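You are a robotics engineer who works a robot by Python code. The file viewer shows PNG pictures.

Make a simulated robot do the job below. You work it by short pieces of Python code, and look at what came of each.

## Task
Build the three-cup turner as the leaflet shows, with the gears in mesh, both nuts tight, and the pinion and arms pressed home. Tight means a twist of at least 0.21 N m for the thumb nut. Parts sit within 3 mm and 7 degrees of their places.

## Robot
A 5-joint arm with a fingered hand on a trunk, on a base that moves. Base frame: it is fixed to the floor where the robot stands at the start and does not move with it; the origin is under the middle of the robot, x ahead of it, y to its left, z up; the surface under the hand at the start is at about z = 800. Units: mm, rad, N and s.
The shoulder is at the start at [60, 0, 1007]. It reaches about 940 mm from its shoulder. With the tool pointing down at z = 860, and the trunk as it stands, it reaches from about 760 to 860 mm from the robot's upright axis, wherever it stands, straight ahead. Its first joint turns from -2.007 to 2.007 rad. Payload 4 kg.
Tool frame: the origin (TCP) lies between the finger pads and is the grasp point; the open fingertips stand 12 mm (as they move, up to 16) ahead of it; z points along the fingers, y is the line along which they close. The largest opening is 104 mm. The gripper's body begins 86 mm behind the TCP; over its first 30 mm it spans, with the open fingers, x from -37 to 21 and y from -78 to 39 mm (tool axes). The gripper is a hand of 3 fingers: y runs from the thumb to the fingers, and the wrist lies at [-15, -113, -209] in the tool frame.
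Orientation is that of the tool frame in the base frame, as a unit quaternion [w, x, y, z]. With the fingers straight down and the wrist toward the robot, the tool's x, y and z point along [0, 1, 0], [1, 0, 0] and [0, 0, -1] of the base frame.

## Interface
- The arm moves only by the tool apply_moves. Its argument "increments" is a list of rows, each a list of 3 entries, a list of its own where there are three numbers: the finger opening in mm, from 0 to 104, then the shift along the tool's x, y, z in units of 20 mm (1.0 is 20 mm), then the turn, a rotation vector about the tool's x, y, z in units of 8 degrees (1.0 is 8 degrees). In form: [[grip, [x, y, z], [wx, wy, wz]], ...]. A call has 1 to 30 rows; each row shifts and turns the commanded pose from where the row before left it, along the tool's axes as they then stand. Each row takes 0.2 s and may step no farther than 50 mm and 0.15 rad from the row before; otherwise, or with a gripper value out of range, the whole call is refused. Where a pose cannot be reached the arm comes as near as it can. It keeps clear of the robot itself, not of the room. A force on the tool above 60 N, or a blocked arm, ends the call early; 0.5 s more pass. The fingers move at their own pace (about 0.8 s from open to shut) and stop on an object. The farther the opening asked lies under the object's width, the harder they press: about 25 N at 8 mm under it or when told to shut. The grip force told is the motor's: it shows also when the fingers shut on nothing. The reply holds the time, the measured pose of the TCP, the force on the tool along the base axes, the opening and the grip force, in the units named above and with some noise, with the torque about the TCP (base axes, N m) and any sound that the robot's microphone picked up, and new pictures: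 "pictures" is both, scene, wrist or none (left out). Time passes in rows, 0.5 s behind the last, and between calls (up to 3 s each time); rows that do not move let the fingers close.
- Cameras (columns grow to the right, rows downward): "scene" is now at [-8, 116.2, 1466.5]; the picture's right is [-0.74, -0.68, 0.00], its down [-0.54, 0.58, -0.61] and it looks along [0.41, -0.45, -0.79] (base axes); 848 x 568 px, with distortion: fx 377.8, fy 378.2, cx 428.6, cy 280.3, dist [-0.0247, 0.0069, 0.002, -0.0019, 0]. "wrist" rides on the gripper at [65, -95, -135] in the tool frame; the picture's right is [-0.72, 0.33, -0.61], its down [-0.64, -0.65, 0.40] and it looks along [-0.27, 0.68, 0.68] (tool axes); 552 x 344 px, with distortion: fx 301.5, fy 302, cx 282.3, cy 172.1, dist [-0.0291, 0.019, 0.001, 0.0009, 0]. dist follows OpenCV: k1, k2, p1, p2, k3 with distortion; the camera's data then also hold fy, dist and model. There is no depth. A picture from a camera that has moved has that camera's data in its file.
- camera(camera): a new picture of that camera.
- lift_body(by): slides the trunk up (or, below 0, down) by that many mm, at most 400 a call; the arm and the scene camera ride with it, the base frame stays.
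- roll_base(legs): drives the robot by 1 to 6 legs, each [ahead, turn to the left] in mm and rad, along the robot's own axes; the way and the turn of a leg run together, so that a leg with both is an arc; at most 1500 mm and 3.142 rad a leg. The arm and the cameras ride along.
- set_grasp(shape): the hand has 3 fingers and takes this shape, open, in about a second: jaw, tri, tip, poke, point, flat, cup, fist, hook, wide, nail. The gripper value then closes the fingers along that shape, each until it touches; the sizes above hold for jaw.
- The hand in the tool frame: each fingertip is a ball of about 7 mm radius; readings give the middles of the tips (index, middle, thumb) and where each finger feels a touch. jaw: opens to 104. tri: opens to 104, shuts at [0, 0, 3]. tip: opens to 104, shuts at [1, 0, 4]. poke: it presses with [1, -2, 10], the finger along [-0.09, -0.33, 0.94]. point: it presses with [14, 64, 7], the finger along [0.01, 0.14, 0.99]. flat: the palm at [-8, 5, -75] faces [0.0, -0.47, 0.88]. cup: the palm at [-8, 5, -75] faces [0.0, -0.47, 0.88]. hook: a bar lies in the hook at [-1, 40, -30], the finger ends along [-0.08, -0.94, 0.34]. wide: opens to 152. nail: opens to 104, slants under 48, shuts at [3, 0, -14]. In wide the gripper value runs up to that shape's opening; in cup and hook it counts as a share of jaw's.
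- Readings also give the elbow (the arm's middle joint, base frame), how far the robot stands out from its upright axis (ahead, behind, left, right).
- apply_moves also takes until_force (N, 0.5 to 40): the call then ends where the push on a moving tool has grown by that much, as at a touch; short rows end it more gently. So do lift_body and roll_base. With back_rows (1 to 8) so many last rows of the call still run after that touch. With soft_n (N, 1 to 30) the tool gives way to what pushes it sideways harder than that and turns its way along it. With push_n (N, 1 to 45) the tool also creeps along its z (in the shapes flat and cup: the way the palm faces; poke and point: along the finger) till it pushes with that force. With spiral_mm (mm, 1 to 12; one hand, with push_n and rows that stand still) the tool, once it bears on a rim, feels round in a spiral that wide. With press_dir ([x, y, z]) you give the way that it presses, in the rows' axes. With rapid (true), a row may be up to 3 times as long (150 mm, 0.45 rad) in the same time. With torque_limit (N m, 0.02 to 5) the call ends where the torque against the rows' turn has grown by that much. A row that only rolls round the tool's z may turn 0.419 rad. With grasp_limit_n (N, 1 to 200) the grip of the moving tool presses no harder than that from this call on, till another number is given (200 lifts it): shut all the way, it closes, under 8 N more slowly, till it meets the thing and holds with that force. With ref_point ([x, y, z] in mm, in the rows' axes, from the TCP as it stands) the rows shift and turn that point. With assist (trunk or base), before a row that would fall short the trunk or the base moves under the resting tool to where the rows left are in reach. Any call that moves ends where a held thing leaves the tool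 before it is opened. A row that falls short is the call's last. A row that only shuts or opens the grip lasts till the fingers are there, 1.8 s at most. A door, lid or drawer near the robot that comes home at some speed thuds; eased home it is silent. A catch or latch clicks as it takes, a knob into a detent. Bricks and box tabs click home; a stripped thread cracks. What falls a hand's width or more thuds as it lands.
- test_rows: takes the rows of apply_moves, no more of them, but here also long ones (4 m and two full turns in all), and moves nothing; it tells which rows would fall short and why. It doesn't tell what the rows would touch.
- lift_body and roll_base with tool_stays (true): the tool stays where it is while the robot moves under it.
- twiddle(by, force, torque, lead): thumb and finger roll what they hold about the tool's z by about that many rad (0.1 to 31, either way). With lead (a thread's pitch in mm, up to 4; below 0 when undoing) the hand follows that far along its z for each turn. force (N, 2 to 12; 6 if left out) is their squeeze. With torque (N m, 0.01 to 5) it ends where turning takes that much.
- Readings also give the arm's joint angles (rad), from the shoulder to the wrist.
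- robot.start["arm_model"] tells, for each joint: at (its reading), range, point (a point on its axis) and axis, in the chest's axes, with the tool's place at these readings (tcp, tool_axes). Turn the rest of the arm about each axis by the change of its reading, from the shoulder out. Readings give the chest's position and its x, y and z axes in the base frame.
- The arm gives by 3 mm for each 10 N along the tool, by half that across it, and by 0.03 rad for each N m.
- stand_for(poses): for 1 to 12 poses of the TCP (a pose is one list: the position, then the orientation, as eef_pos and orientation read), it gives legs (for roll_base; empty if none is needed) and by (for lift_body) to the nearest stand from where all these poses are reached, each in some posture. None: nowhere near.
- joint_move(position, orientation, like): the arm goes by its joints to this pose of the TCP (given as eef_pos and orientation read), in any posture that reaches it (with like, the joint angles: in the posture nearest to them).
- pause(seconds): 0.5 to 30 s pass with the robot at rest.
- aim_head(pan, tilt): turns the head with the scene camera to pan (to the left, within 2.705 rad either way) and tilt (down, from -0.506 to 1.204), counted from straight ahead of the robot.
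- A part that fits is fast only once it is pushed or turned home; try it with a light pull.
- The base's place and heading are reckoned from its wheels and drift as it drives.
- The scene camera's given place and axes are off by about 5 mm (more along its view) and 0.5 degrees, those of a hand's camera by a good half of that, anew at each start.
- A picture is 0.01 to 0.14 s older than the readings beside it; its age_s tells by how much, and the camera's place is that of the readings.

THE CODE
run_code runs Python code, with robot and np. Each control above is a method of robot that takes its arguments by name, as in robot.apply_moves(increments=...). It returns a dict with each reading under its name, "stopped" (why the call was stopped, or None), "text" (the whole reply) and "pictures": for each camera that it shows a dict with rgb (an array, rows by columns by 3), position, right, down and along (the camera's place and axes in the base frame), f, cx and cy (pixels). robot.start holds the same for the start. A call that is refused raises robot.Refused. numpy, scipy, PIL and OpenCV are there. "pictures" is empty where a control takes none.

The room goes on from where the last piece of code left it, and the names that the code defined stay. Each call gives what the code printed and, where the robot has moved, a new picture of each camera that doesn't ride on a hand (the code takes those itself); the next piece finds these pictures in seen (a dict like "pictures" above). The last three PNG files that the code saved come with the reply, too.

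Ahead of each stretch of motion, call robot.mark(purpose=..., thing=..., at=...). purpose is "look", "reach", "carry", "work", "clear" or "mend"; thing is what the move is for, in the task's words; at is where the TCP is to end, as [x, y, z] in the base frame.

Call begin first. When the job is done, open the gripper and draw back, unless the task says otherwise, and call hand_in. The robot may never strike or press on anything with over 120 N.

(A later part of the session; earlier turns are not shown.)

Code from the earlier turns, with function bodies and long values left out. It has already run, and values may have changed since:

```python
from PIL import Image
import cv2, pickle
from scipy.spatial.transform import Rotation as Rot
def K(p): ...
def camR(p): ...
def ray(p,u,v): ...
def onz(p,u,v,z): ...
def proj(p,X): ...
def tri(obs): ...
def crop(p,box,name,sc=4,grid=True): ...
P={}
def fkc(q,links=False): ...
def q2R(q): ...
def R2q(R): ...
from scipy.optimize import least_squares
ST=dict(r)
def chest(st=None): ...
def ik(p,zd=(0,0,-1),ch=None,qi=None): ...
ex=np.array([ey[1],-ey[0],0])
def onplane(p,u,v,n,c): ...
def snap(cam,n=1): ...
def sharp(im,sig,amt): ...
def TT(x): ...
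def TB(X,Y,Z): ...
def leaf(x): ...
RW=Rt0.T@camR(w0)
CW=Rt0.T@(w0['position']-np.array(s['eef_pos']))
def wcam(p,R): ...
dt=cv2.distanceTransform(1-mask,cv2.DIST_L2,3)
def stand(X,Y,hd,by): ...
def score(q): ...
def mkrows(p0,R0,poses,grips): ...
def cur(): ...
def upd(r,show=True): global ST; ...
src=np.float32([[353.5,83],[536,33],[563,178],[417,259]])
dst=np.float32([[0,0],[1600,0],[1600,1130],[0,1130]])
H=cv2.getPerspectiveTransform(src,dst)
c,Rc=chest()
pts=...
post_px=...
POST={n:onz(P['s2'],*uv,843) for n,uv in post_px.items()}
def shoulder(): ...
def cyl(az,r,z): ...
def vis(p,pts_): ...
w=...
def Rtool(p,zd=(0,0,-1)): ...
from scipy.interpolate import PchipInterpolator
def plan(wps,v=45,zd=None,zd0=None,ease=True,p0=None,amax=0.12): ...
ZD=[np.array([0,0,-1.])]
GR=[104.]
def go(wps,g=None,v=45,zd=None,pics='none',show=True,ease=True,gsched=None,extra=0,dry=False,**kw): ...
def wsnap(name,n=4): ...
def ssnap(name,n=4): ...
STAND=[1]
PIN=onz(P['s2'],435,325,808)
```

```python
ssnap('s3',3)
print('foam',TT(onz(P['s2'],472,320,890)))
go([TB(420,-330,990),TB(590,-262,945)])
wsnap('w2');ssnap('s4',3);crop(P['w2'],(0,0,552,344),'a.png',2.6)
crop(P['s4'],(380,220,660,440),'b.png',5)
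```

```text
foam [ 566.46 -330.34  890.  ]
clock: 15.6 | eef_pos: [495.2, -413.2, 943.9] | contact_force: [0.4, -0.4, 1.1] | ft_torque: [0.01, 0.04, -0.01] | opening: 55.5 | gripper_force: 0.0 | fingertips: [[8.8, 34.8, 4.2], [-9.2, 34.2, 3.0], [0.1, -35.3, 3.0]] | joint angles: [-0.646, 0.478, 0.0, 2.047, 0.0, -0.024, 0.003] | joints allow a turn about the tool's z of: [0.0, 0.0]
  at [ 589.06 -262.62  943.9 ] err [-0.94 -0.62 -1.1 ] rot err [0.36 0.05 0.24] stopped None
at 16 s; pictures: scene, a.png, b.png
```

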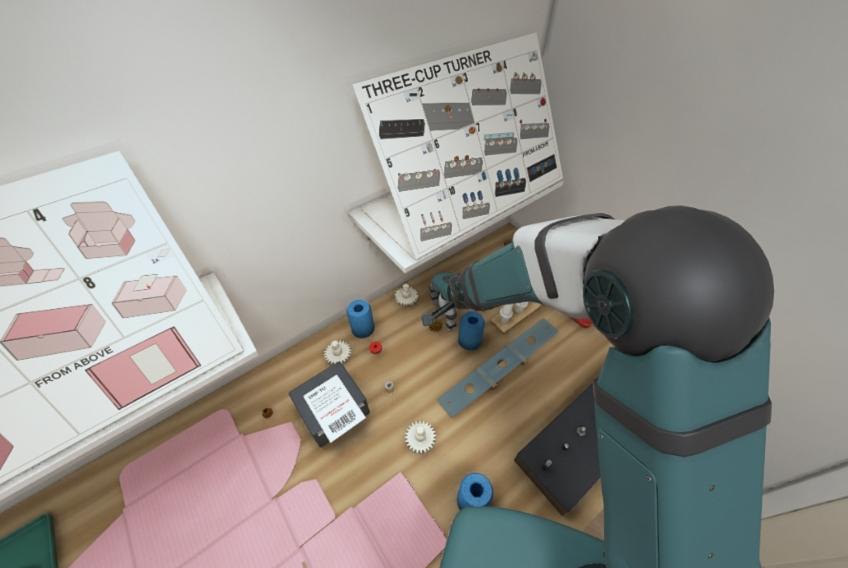

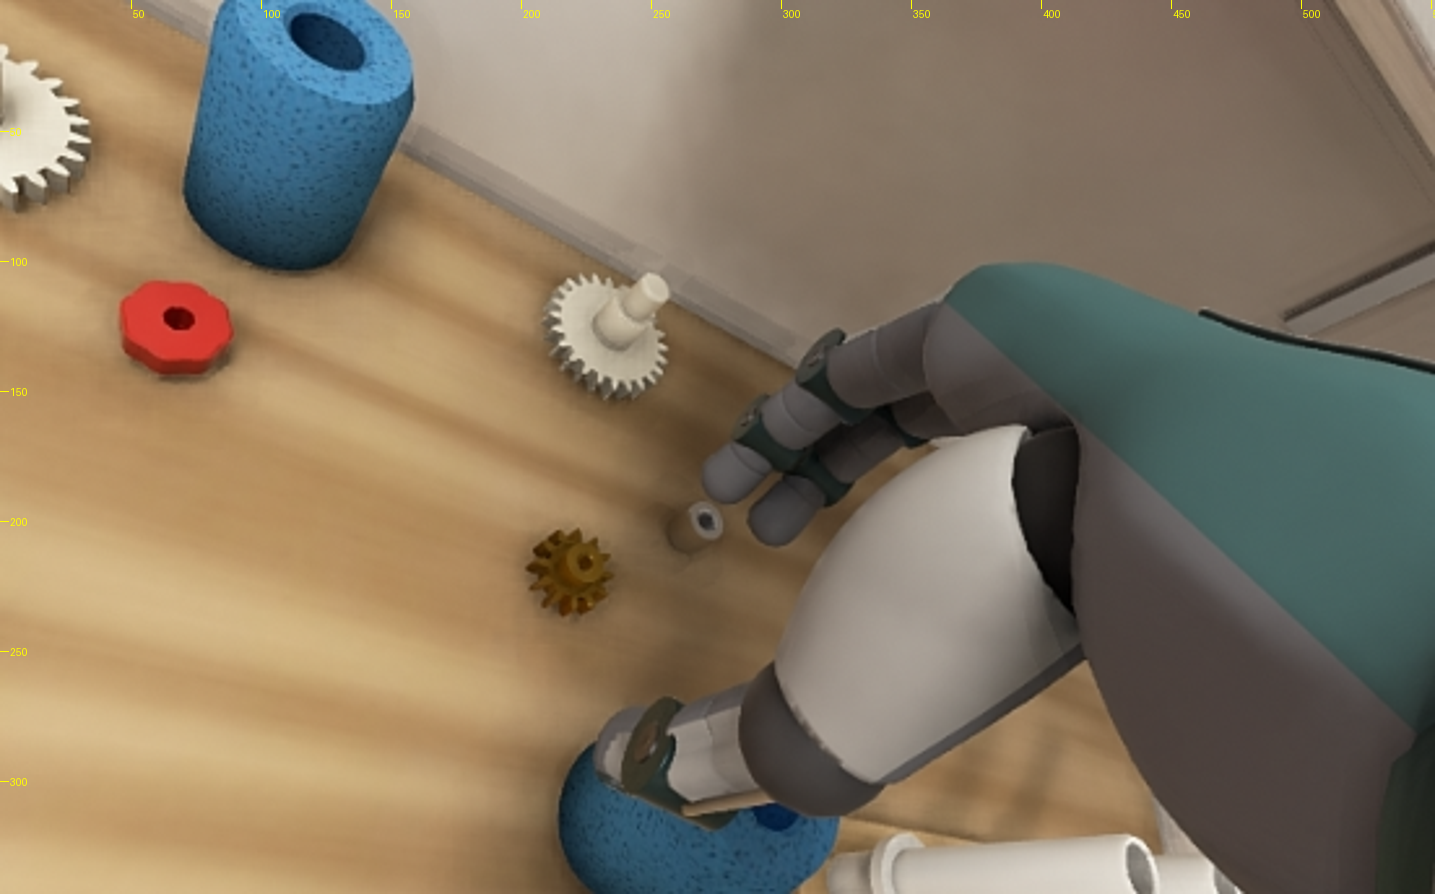

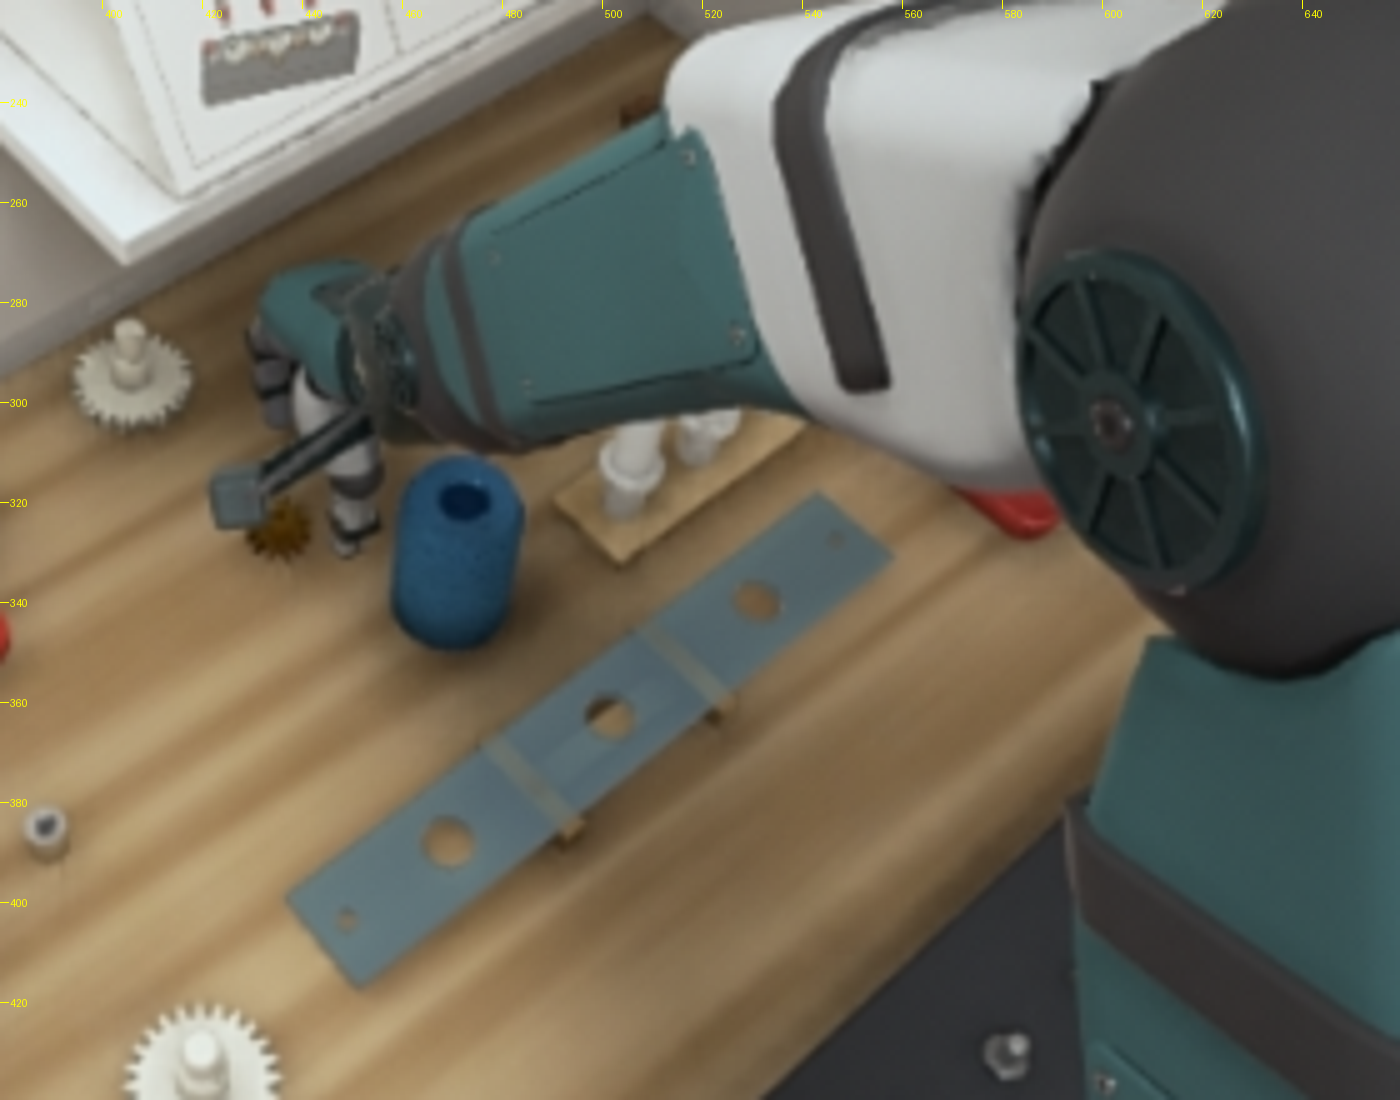

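```python
X,e=tri([(P['w2'],224.5,216),(P['s2'],435,323)]);print(TT(X),e)
for z in (812,816,820): print(TT(onz(P['w2'],224.5,216,z)))
PIN=onz(P['w2'],224.5,216,817)
go([PIN+[0,0,85]-8*ex,PIN+[0,0,40]],v=35)
wsnap('w3');crop(P['w3'],(0,0,552,344),'a.png',2.6);crop(P['w3'],(190,190,330,300),'b.png',10)
```

```text
[ 634.79 -276.49  849.99] [array([ 0.96, -0.04]), array([-0.2 ,  0.29])]
[ 652.02 -293.41  812.  ]
[ 650.18 -291.53  816.  ]
[ 648.33 -289.65  820.  ]
clock: 17.3 | eef_pos: [547.5, -457.7, 859.5] | contact_force: [0.7, -0.6, -0.5] | ft_torque: [-0.01, 0.01, 0.02] | opening: 55.5 | gripper_force: 0.0 | fingertips: [[8.8, 34.8, 4.2], [-9.2, 34.2, 3.0], [0.1, -35.3, 3.0]] | joint angles: [-0.642, 0.796, 0.0, 1.78, 0.0, -0.082, -0.002] | joints allow a turn about the tool's z of: [0.0, 0.0]
  at [ 651.51 -291.18  859.5 ] err [ 1.79 -0.12  2.5 ] rot err [-0.15  0.05 -0.18] stopped None
at 17 s; pictures: scene, a.png, b.png
```

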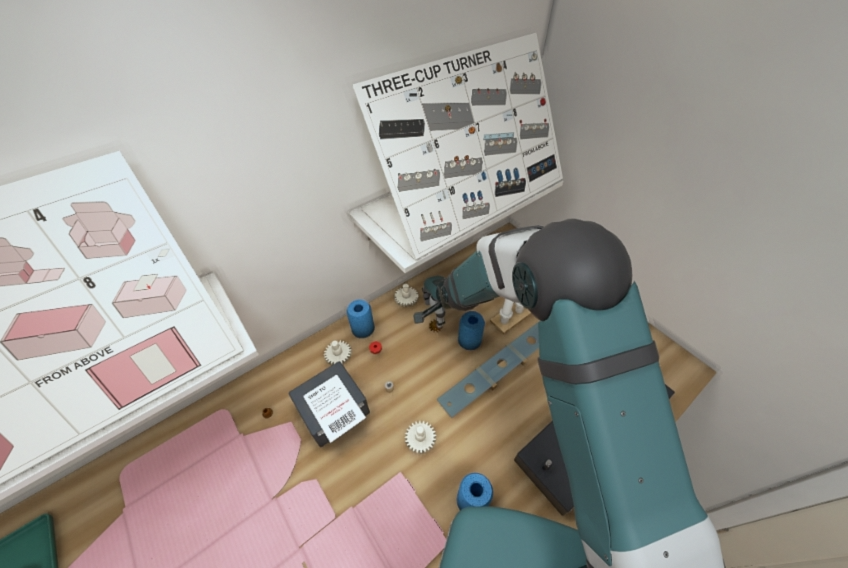

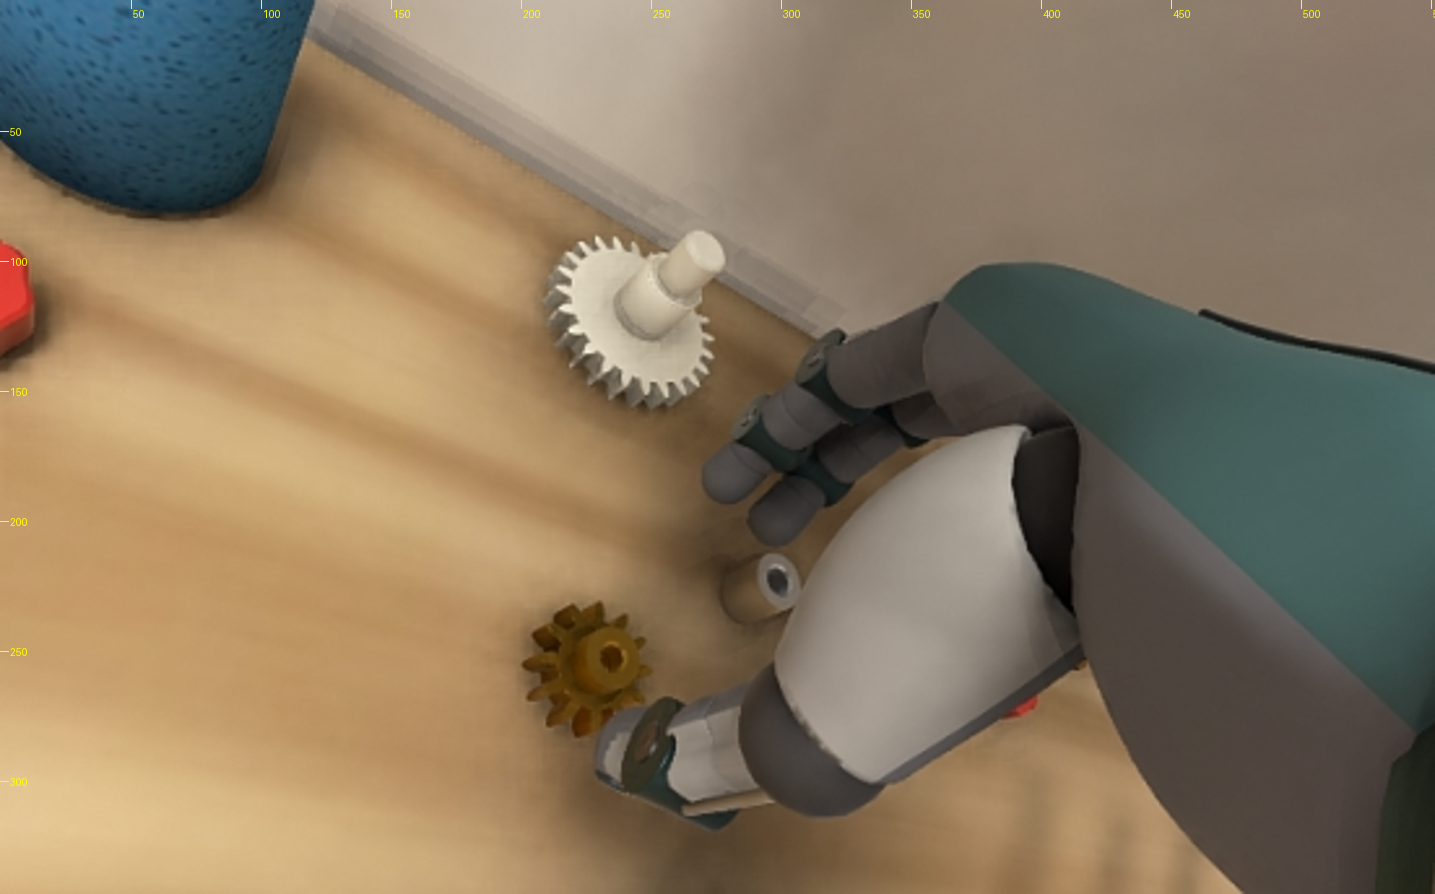

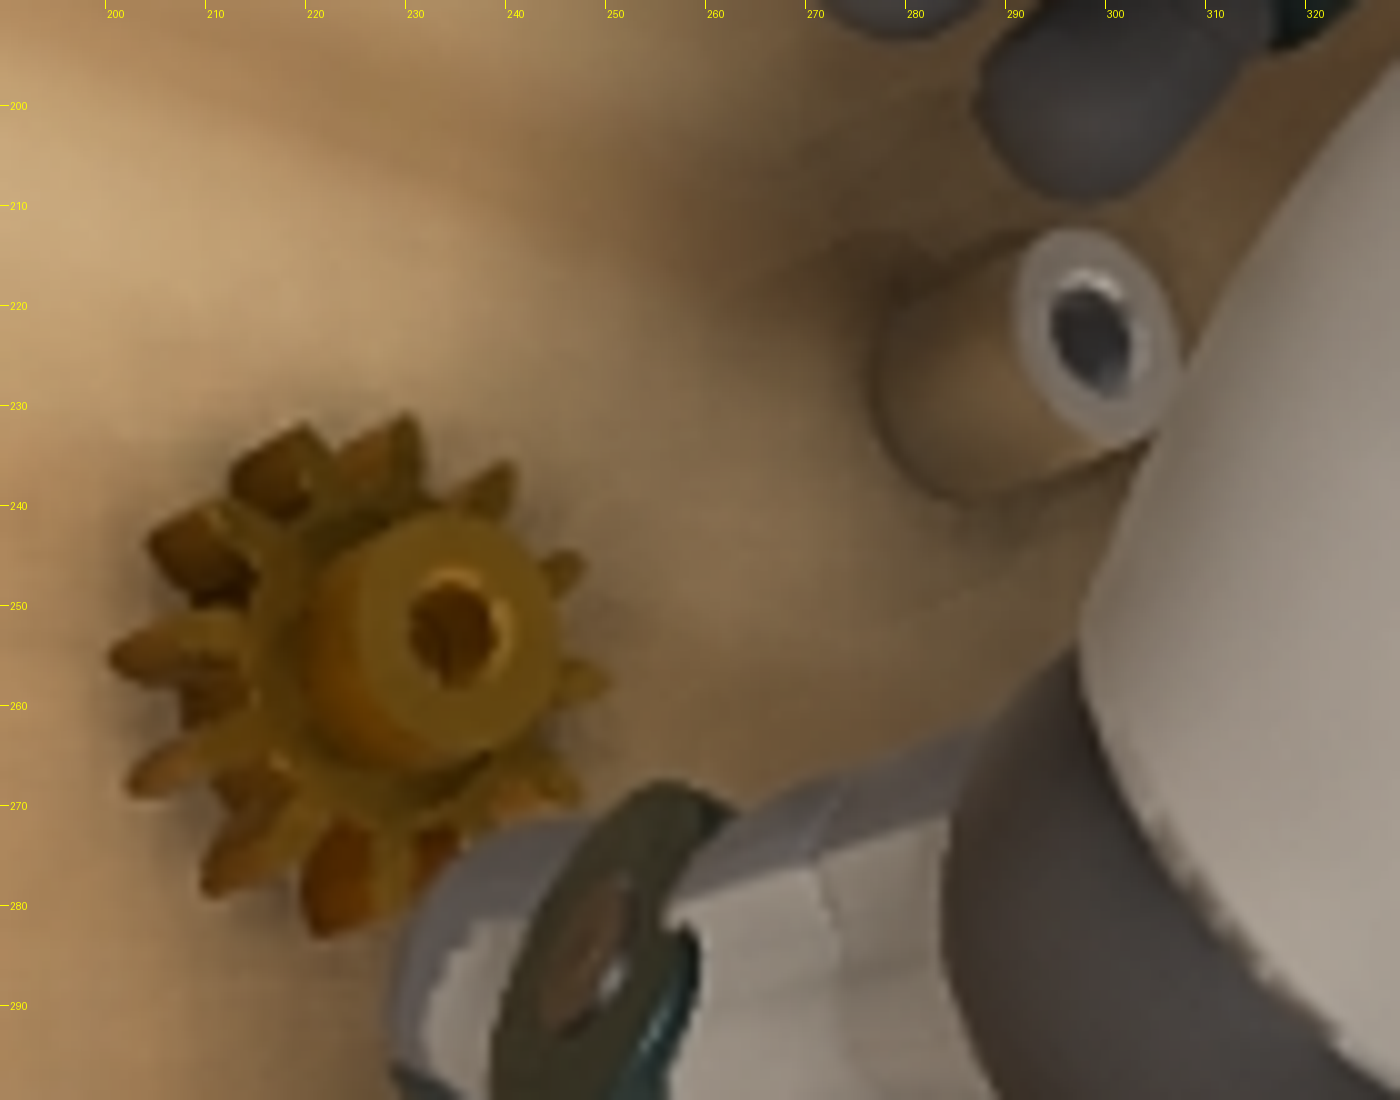

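```python
for k in ('w1','w2','w3'):
    p=P[k];M=camR(p);Rt=M@RW.T;print(k,'tcp from cam',p['position']-Rt@CW-p['tcp'],np.degrees(Rot.from_matrix(p['Rt'].T@Rt).as_rotvec()), p['Rt'].T@(p['position']-p['tcp']))
p=P['w3'];print(proj(p,p['tcp']+p['tips']@p['Rt'].T))
def sheet(items,name,half=20,sc=9,cols=4,marks=None,gam=1.0):
    from PIL import ImageDraw
    W=2*half*sc;rows=(len(items)+cols-1)//cols;out=Image.new('RGB',(W*min(cols,len(items)),W*rows))
    for i,it in enumerate(items):
        k,u,v=it[:3];u0,v0=int(round(u))-half,int(round(v))-half
        a=P[k].get('f32',P[k]['rgb']).astype(np.float32);M=np.array([[sc,0,(-u0+.5)*sc-.5],[0,sc,(-v0+.5)*sc-.5]],float)
        b=cv2.warpAffine(a,M,(W,W),flags=cv2.INTER_CUBIC);b=np.clip(b,0,255);b=255*(b/max(np.percentile(b,99.5),60)).clip(0,1)**gam
        im=Image.fromarray(b.astype(np.uint8));d=ImageDraw.Draw(im)
        for x in range(u0,u0+2*half):
            if x%5==0: X=(x-u0+.5)*sc;d.line([X,0,X,5],fill='yellow');
            if x%10==0: d.text((X-8,6),str(x),fill='yellow')
        for y in range(v0,v0+2*half):
            if y%5==0: Y=(y-v0+.5)*sc;d.line([0,Y,5,Y],fill='yellow')
            if y%10==0: d.text((7,Y-5),str(y),fill='yellow')
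        d.text((W-30,W-14),k,fill='cyan')
        if len(it)>3:
            for x,y in np.atleast_2d(it[3]):
                X=(x-u0+.5)*sc-.5;Y=(y-v0+.5)*sc-.5;d.ellipse([X-1,Y-1,X+1,Y+1],fill=(0,255,0))
        out.paste(im,((i%cols)*W,(i//cols)*W))
    out.save(name)
tp=proj(p,p['tcp']+p['tips']@p['Rt'].T)
sheet([('w3',*tp[0],tp),('w3',*tp[1],tp),('w3',*tp[2],tp),('w3',270,97),('w2',250,112),('w2',224,217),('w2',270,201),('w2',68,122),('w1',204,241),('w1',106,310),('w1',160,272),('w1',252,206)],'a.png')
sheet([('s2',435,324),('s2',405,290),('s2',442,303),('s2',375,347),('s2',626,385),('s2',597,414),('s2',612,399),('s2',648,363),('s2',617,432),('s2',581,430),('s2',565,446),('s2',547,464)],'b.png',half=12,sc=15)
```

```text
w1 tcp from cam [0.08 0.88 1.75] [-0.11  0.06 -0.03] [  65.46  -94.57 -136.87]
w2 tcp from cam [-0.   -0.67  0.04] [-0.04  0.06 -0.12] [  64.64  -93.24 -135.27]
w3 tcp from cam [-1.57 -0.06  0.22] [-0.02 -0.19 -0.12] [  64.76  -94.79 -135.19]
[[277.41 183.48]
 [297.59 200.45]
 [244.37 287.68]]
at 17 s; pictures: a.png, b.png
```

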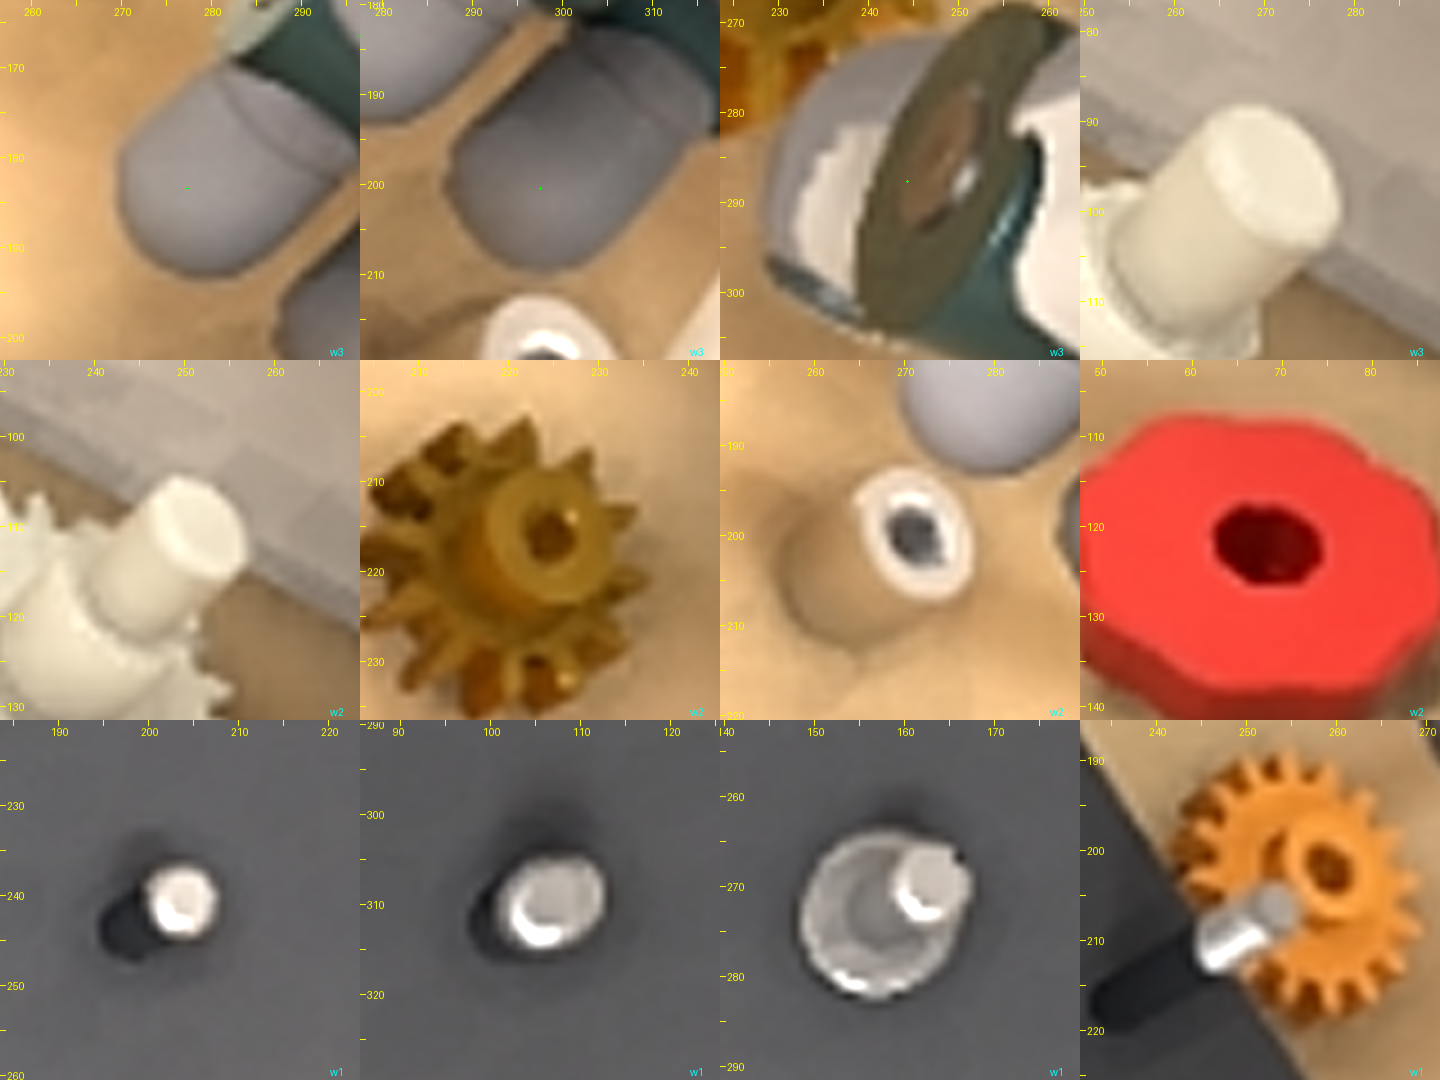

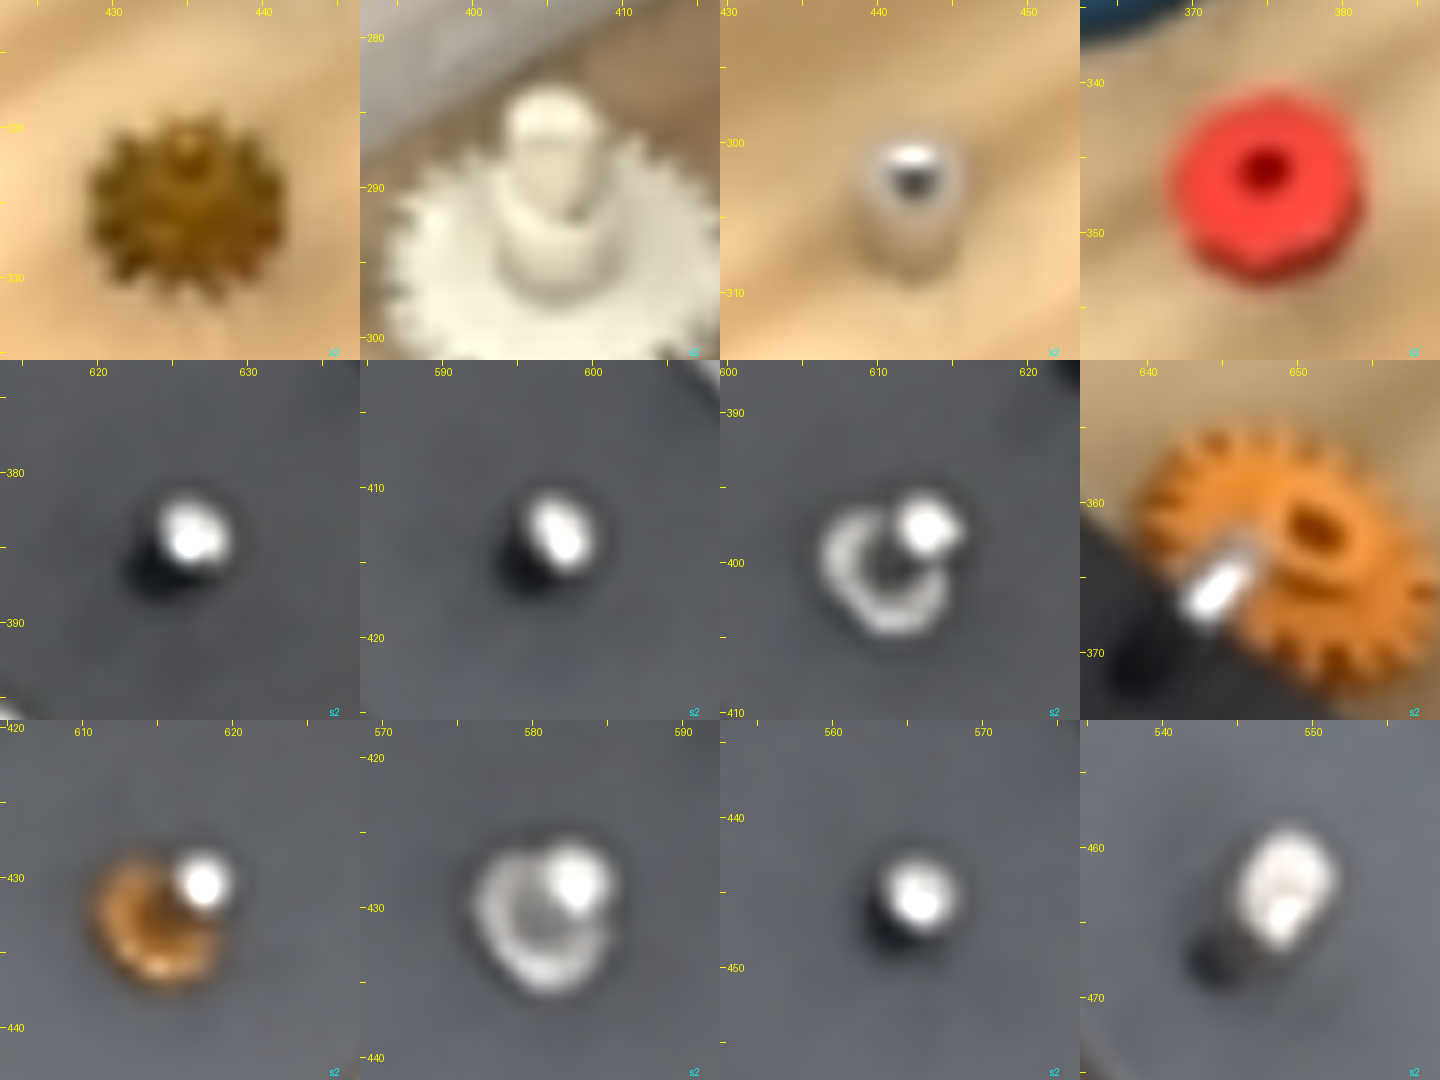

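```python
print(robot.camera(camera='wrist').keys())
print(robot.test_rows(increments=[[56,[0,0,0],[0,0,0]]])['text'])
p_,R_=cur();print(p_+np.array(ST['fingertips'])@R_.T)
r=upd(robot.pause(seconds=0.5));print(r['orientation'])
p=wsnap('w3b',4);print(p['Rt'].T@(p['position']-p['tcp']),(p['Rt'].T@camR(p)).T, p['position']-P['w3']['position'])
print(proj(p,p['tcp']+p['tips']@p['Rt'].T))
print(p['right'].tolist())
```

```text
dict_keys(['stopped', 'text', 'taken', 'pictures'])
every row is in reach
fingertips at the last pose, as now bent (base frame): [[578.0, -473.0, 853.0], [568.0, -487.0, 853.0], [517.0, -436.0, 854.0]]
[[ 580.27 -472.37  855.4 ]
 [ 568.64 -486.12  856.58]
 [ 519.87 -435.74  856.41]]
clock: 17.8 | eef_pos: [547.8, -457.7, 859.3] | contact_force: [0.2, 0.3, -0.5] | mean force: [-0.23, -0.2, 0.08] | ft_torque: [0.0, 0.0, 0.04] | opening: 55.5 | gripper_force: 0.0 | fingertips: [[8.8, 34.8, 4.2], [-9.2, 34.2, 3.0], [0.1, -35.3, 3.0]] | joint angles: [-0.642, 0.796, 0.0, 1.78, 0.0, -0.084, -0.002]
[0.002, 0.9, 0.436, 0.002]
[  64.89  -94.43 -135.29] [[-0.72  0.33 -0.62]
 [-0.64 -0.65  0.4 ]
 [-0.27  0.68  0.68]] [ 0.3  0.  -0.3]
[[277.53 183.49]
 [297.7  200.48]
 [244.32 287.83]]
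[-0.1893, -0.7649, 0.6157]
at 18 s; pictures: scene
```

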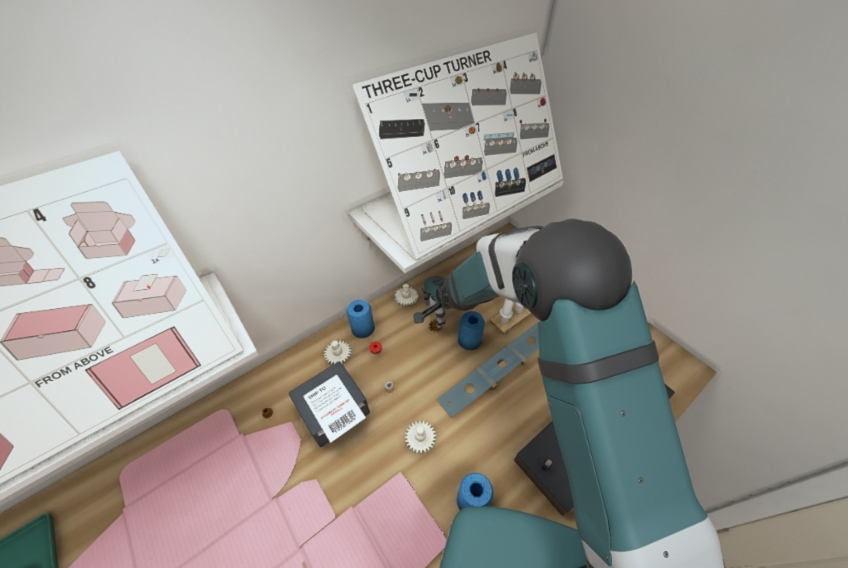

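```python
CW=np.array([64.9,-94.6,-135.2]);RW=P['w3b']['Rt'].T@camR(P['w3b'])
OBS={'pinion':[('w3',234.7,252.6),('w2',224.5,215.9),('s2',435.0,321.7),('w0',77.5,16)],
'g1top':[('w3',270.8,96.3),('w2',251.4,110.2),('s2',405.2,285.3),('s1',371,420.5)],
'sp2':[('w3',299.0,223.0),('w2',271.2,199.8),('s2',442.4,302.2),('s1',405.2,438.7),('w0',115.7,3.3)],
'nutL':[('w2',68.5,122.0),('s2',374.8,345.8),('s1',329.8,475.7)],
'aRt':[('w1',204.0,240.0),('s2',626.5,383.7),('s1',585,517)],
'aMt':[('w1',108.0,308.7),('s2',598.0,412.8)],
'iRt':[('w1',163.7,269.0),('s2',613.3,397.3),('s1',569.7,529.5)],
'orR':[('w1',259.0,202.0),('s2',651.2,362.0),('s1',618,502.8)],
'sRt':[('w1',253.3,206.0),('s2',646.3,363.5)],
'plHR':[('w1',90.5,89.5),('s2',546.5,327.2),('w0',252.7,133.3)],
'plBR':[('w1',29.5,100.3),('s2',530.7,339.7),('w0',223,135)],
'foam1':[('w0',143.5,35.5),('s2',472,320),('s1',427,446.5)],
'foam2':[('w2',125.5,15.5),('s2',357.8,307.5),('s1',319.2,432.3),('s0',340.2,165.2)],
'baseFR':[('s1',585.5,488),('s2',624.5,352),('w1',224,177)],'baseNR':[('s1',641,530),('s2',674,391.5),('w1',278,259.5)],
'shelfFL':[('s1',357.5,373.5),('s2',404.5,267),('s0',373.5,98.5)],'shelfFLb':[('s1',357.5,378),('s2',404.5,272),('s0',374,104)],
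'corner':[('s1',694,519),('s2',715.5,372),('w0',395,272),('s0',682,252)],
'bushR':[('w0',223.5,18.5),('s2',489.5,262),('s1',456.3,407.3)],'nutR':[('w0',196,24.5),('s2',478.7,280),('s1',444,421.7)],
'aLt':[('w0',187.5,324),('s2',565.8,445)],'arm1':[('w0',242.5,30),('s2',511.5,286.5),('s1',466,414.5)],
'sp1':[('s1',334.3,512.7),('s2',388.5,384.7)],'bushL':[('s1',199.3,532.2),('s2',264.8,410.5)]}
CAL={'wrist':np.zeros(6),'scene':np.zeros(6)};SD={0:np.zeros(3),1:np.zeros(3)};REF=[1];LM={}
def corr(p,cal=None,sd=None):
    cal=CAL[p['cam']] if cal is None else cal; sd=SD.get(p['stand'],np.zeros(3)) if sd is None else sd
    M=camR(p);o=np.array(p['position'])+M@cal[:3];M=M@Rot.from_rotvec(cal[3:]/1000).as_matrix()
    Rz=Rot.from_rotvec([0,0,sd[2]/1000]).as_matrix();o=Rz@o+[sd[0],sd[1],0];M=Rz@M
    c=dict(p);c['position']=o;c['right'],c['down'],c['along']=M.T;return c
def C(k): return corr(P[k])
TIPOBS=[('w3b',0,280.0,182.7),('w3b',1,298.3,199.0),('w3b',2,243.2,286.2)]
ZPRI={}
def ba(verbose=True):
    names=list(OBS);st=[k for k in SD if k!=REF[0]]
    x0=np.r_[CAL['wrist'],CAL['scene'],np.ravel([SD[k] for k in st]),np.ravel([LM[n] if n in LM else tri([(C(k),u,v) for k,u,v in OBS[n]])[0] for n in names])]
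    byk={}
    for i,n in enumerate(names):
        for k,u,v in OBS[n]: byk.setdefault(k,[]).append((i,u,v))
    no=12+3*len(st)
    def f(x,detail=False):
        cal={'wrist':x[:6],'scene':x[6:12]};sd={k:x[12+3*i:15+3*i] for i,k in enumerate(st)};sd[REF[0]]=np.zeros(3);L=x[no:].reshape(-1,3);out=[];det=[]
        for k,o in byk.items():
            o=np.array(o);c=corr(P[k],cal[P[k]['cam']],sd[P[k]['stand']]);e=proj(c,L[o[:,0].astype(int)])-o[:,1:]
            out.append(e.ravel()/(.6 if P[k]['cam']=='wrist' else .35));det+=[(names[int(i)],k,ee) for i,ee in zip(o[:,0],e)]
        for k,i,u,v in TIPOBS:
            p=P[k];c=corr(p,cal['wrist'],np.zeros(3));e=proj(c,p['tcp']+p['Rt']@p['tips'][i])[0]-[u,v];out.append(e/1.2);det.append(('tip%d'%i,k,e))
        for n,(z,sg) in ZPRI.items(): out.append([(L[names.index(n),2]-z)/sg])
        out+=[x[:3]/2.5,x[3:6]/5,x[6:9]/[4,4,7],x[9:12]/8]
        return det if detail else np.concatenate(out)
    o=least_squares(f,x0,loss='soft_l1',f_scale=1.5);x=o.x
    CAL['wrist']=x[:6];CAL['scene']=x[6:12]
    for i,k in enumerate(st):SD[k]=x[12+3*i:15+3*i]
    cov=np.linalg.pinv(o.jac.T@o.jac);sg=np.sqrt(np.diag(cov))
    for i,n in enumerate(names):LM[n]=x[no+3*i:no+3*i+3]
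    print('cal',CAL,SD,'sig',sg[:12],'rms',np.sqrt(np.mean(o.fun**2)))
    if verbose:
        det=f(x,True)
        for i,n in enumerate(names): print(n,TT(LM[n]),'+-',sg[no+3*i:no+3*i+3].round(1),{k:np.round(e,1).tolist() for m,k,e in det if m==n and np.abs(e).max()>.7})
        print([(m,e.round(1).tolist()) for m,k,e in det if m.startswith('tip')])
ba()
```

```text
cal {'wrist': array([-0.05,  0.38,  0.78, -3.3 , -1.93, -2.78]), 'scene': array([ 1.15, -1.68,  5.83, -8.1 ,  0.7 ,  0.38])} {0: array([  1.46,   0.65, -28.07]), 1: array([0., 0., 0.])} sig [0.66 0.78 1.3  2.48 2.25 1.56 1.56 1.55 0.71 1.8  1.59 0.67] rms 0.6213838358677986
pinion [ 648.24 -291.67  816.2 ] +- [0.8 1.6 2.3] {}
g1top [ 772.9  -293.3   843.94] +- [2.5 2.4 2.8] {}
sp2 [ 683.65 -346.21  818.09] +- [1.  1.9 2.1] {}
nutL [ 689.86 -137.79  813.01] +- [1.4 1.  2.3] {}
aRt [ 249.31 -484.33  859.12] +- [0.7 1.7 2.4] {}
aMt [ 251.59 -384.6   858.82] +- [0.7 1.2 2.7] {}
iRt [ 250.38 -434.66  862.1 ] +- [0.7 1.3 2.1] {}
orR [ 242.72 -609.39  816.8 ] +- [0.9 2.8 3.2] {}
sRt [ 247.53 -547.02  877.06] +- [ 3.4 10.  12.8] {}
plHR [ 462.28 -496.96  815.48] +- [1.1 2.1 2.7] {}
plBR [ 462.72 -437.26  817.22] +- [1.  1.6 2.2] {}
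foam1 [ 562.87 -329.26  886.98] +- [1.6 2.2 2.8] {}
foam2 [ 759.27 -145.96  885.75] +- [1.7 1.  1.8] {}
baseFR [ 295.89 -563.69  842.07] +- [0.8 2.7 3.1] {}
baseNR [ 173.98 -558.84  844.  ] +- [1.  2.1 2.5] {}
shelfFL [ 631.67 -199.57 1094.84] +- [1.8 1.7 1.8] {}
shelfFLb [ 628.79 -197.45 1085.7 ] +- [1.7 1.6 1.7] {}
corner [ 131.27 -723.47  795.09] +- [1.2 3.1 3.1] {'w0': [-0.3, 3.1]}
bushR [ 711.87 -547.94  812.05] +- [2.4 4.1 3.8] {}
nutR [ 682.98 -477.6   810.75] +- [2.1 3.4 3.5] {}
aLt [ 254.71 -287.45  850.66] +- [1.3 2.4 5.8] {}
arm1 [ 552.04 -438.67  933.17] +- [1.3 2.6 2.4] {}
sp1 [ 584.37 -104.69  819.44] +- [2.  1.6 3.4] {}
bushL [701.61 130.57 819.16] +- [3.1 1.1 3.8] {}
[('tip0', [-1.9, -0.8]), ('tip1', [0.0, 0.1]), ('tip2', [1.3, 0.2])]
at 18 s; pictures: none, as the robot has not moved
```

```python
def tipsw():
    p,R=cur();return p+np.array(ST['fingertips'])@R.T
def circ3(T):
    A=2*(T[1:,:2]-T[0,:2]);b=(T[1:,:2]**2).sum(1)-(T[0,:2]**2).sum();c=np.linalg.solve(A,b);return c,np.linalg.norm(T[0,:2]-c)
def tcp_for(X,off):
    R=Rtool(np.array(X,float));p=np.array(X,float)-R@np.array(off,float);R=Rtool(p);return np.array(X,float)-R@np.array(off,float)
def circle(X,r,n=60,R=None):
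    t=np.linspace(0,2*np.pi,n,endpoint=False);c=np.c_[r*np.cos(t),r*np.sin(t),0*t]
    return np.array(X)+(c if R is None else c@R.T)
PIN=LM['pinion'].copy()
t_=tcp_for([PIN[0],PIN[1],822],[0,1.3,3])
go([t_],g=23,v=20)
wsnap('w4');c=C('w4');print(TT(tipsw()[0]),TT(tipsw()[1]),TT(tipsw()[2]))
sheet([('w4',270,232,np.r_[proj(c,circle(PIN,8.5)),proj(c,circle(PIN-[0,0,8],17.5)),proj(c,tipsw())])],'a.png',half=55,sc=10)
```

```text
clock: 18.8 | eef_pos: [543.0, -455.6, 825.1] | contact_force: [1.0, 0.5, -0.1] | ft_torque: [-0.02, 0.0, -0.01] | opening: 24.2 | gripper_force: 1.4 | fingertips: [[7.7, 14.9, 1.9], [-9.2, 14.8, 1.7], [0.9, -10.3, 1.0]] | joint angles: [-0.639, 0.869, 0.0, 1.77, 0.0, -0.138, -0.003] | joints allow a turn about the tool's z of: [0.0, 0.0]
  at [ 646.6  -290.39  825.1 ] err [-0.43  0.79  0.1 ] rot err [ 0.31 -0.11 -0.13] stopped None
[ 663.31 -289.01  823.11] [ 656.71 -304.57  823.34] [ 637.44 -285.59  824.15]
at 19 s; pictures: scene, a.png
```

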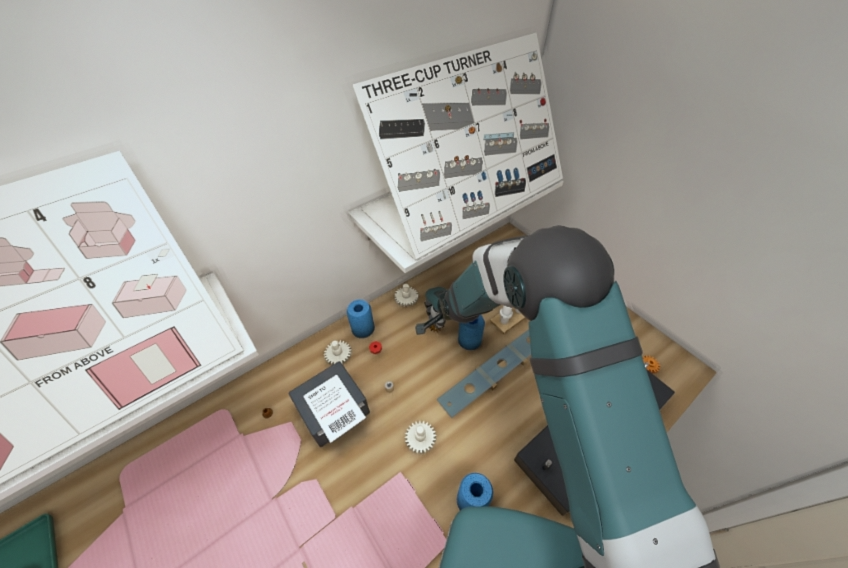

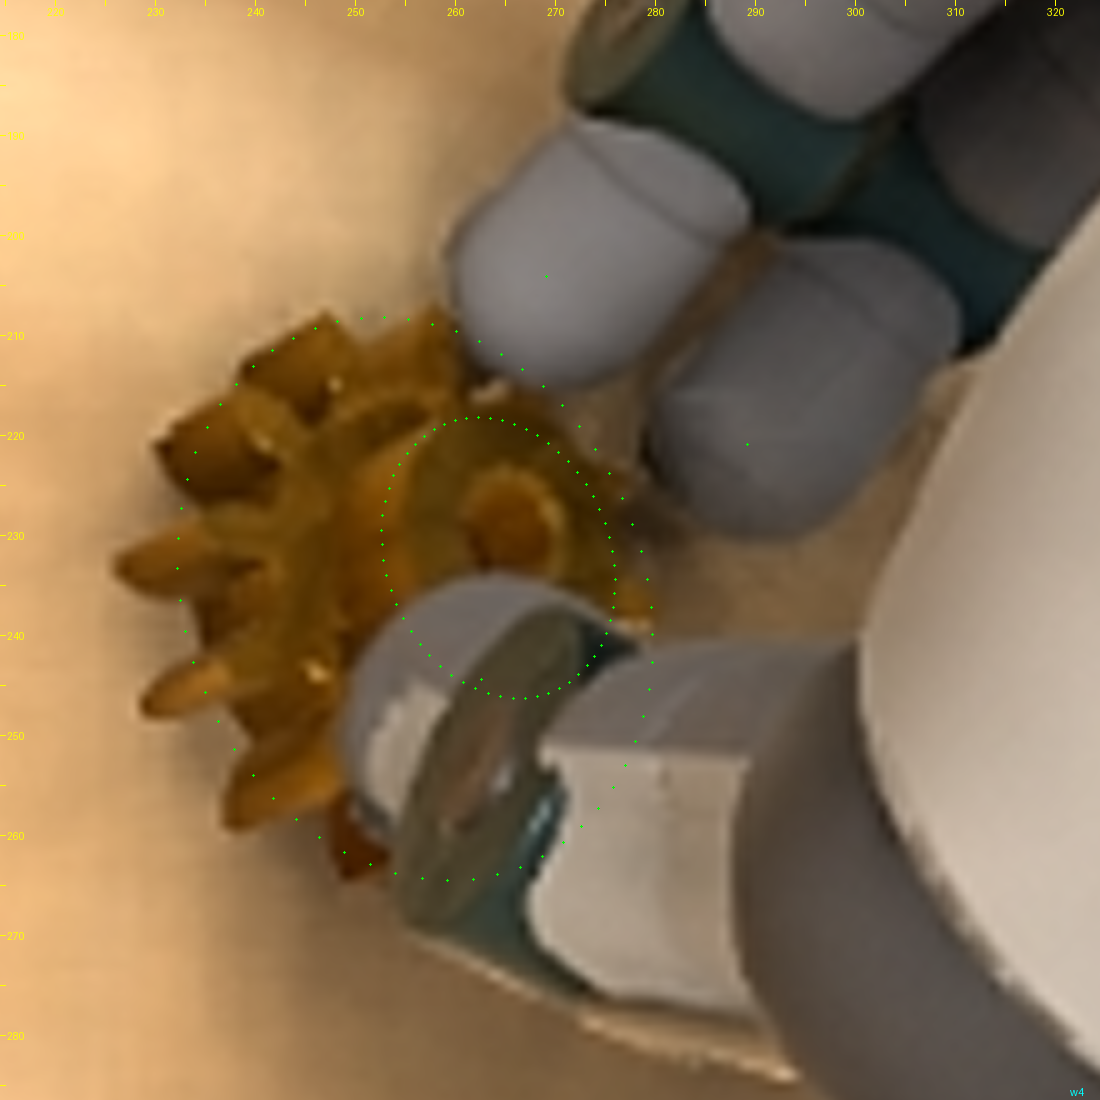

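```python
r=upd(robot.pause(seconds=0.5))
wsnap('w4b');c=C('w4b');print(P['w4b']['position']-P['w4']['position'],TT(tipsw()[0]),TT(tipsw()[1]),TT(tipsw()[2]))
sheet([('w4b',270,232,np.r_[proj(c,circle(PIN,8.5)),proj(c,circle(PIN-[0,0,8],17.5)),proj(c,tipsw())])],'a.png',half=55,sc=10)
```

```text
clock: 19.3 | eef_pos: [543.2, -455.7, 824.6] | contact_force: [0.7, -0.8, -0.2] | mean force: [-0.04, 0.13, 0.15] | ft_torque: [-0.02, -0.01, 0.02] | opening: 22.5 | gripper_force: 0.1 | fingertips: [[8.9, 18.0, 4.0], [-8.5, 19.3, 3.4], [0.5, -18.8, 3.3]] | joint angles: [-0.639, 0.871, 0.0, 1.77, 0.0, -0.14, -0.003]
[ 0.1 -0.1 -0.5] [ 666.84 -289.14  820.49] [ 661.34 -305.7   821.11] [ 629.65 -282.73  821.4 ]
at 19 s; pictures: scene, a.png
```

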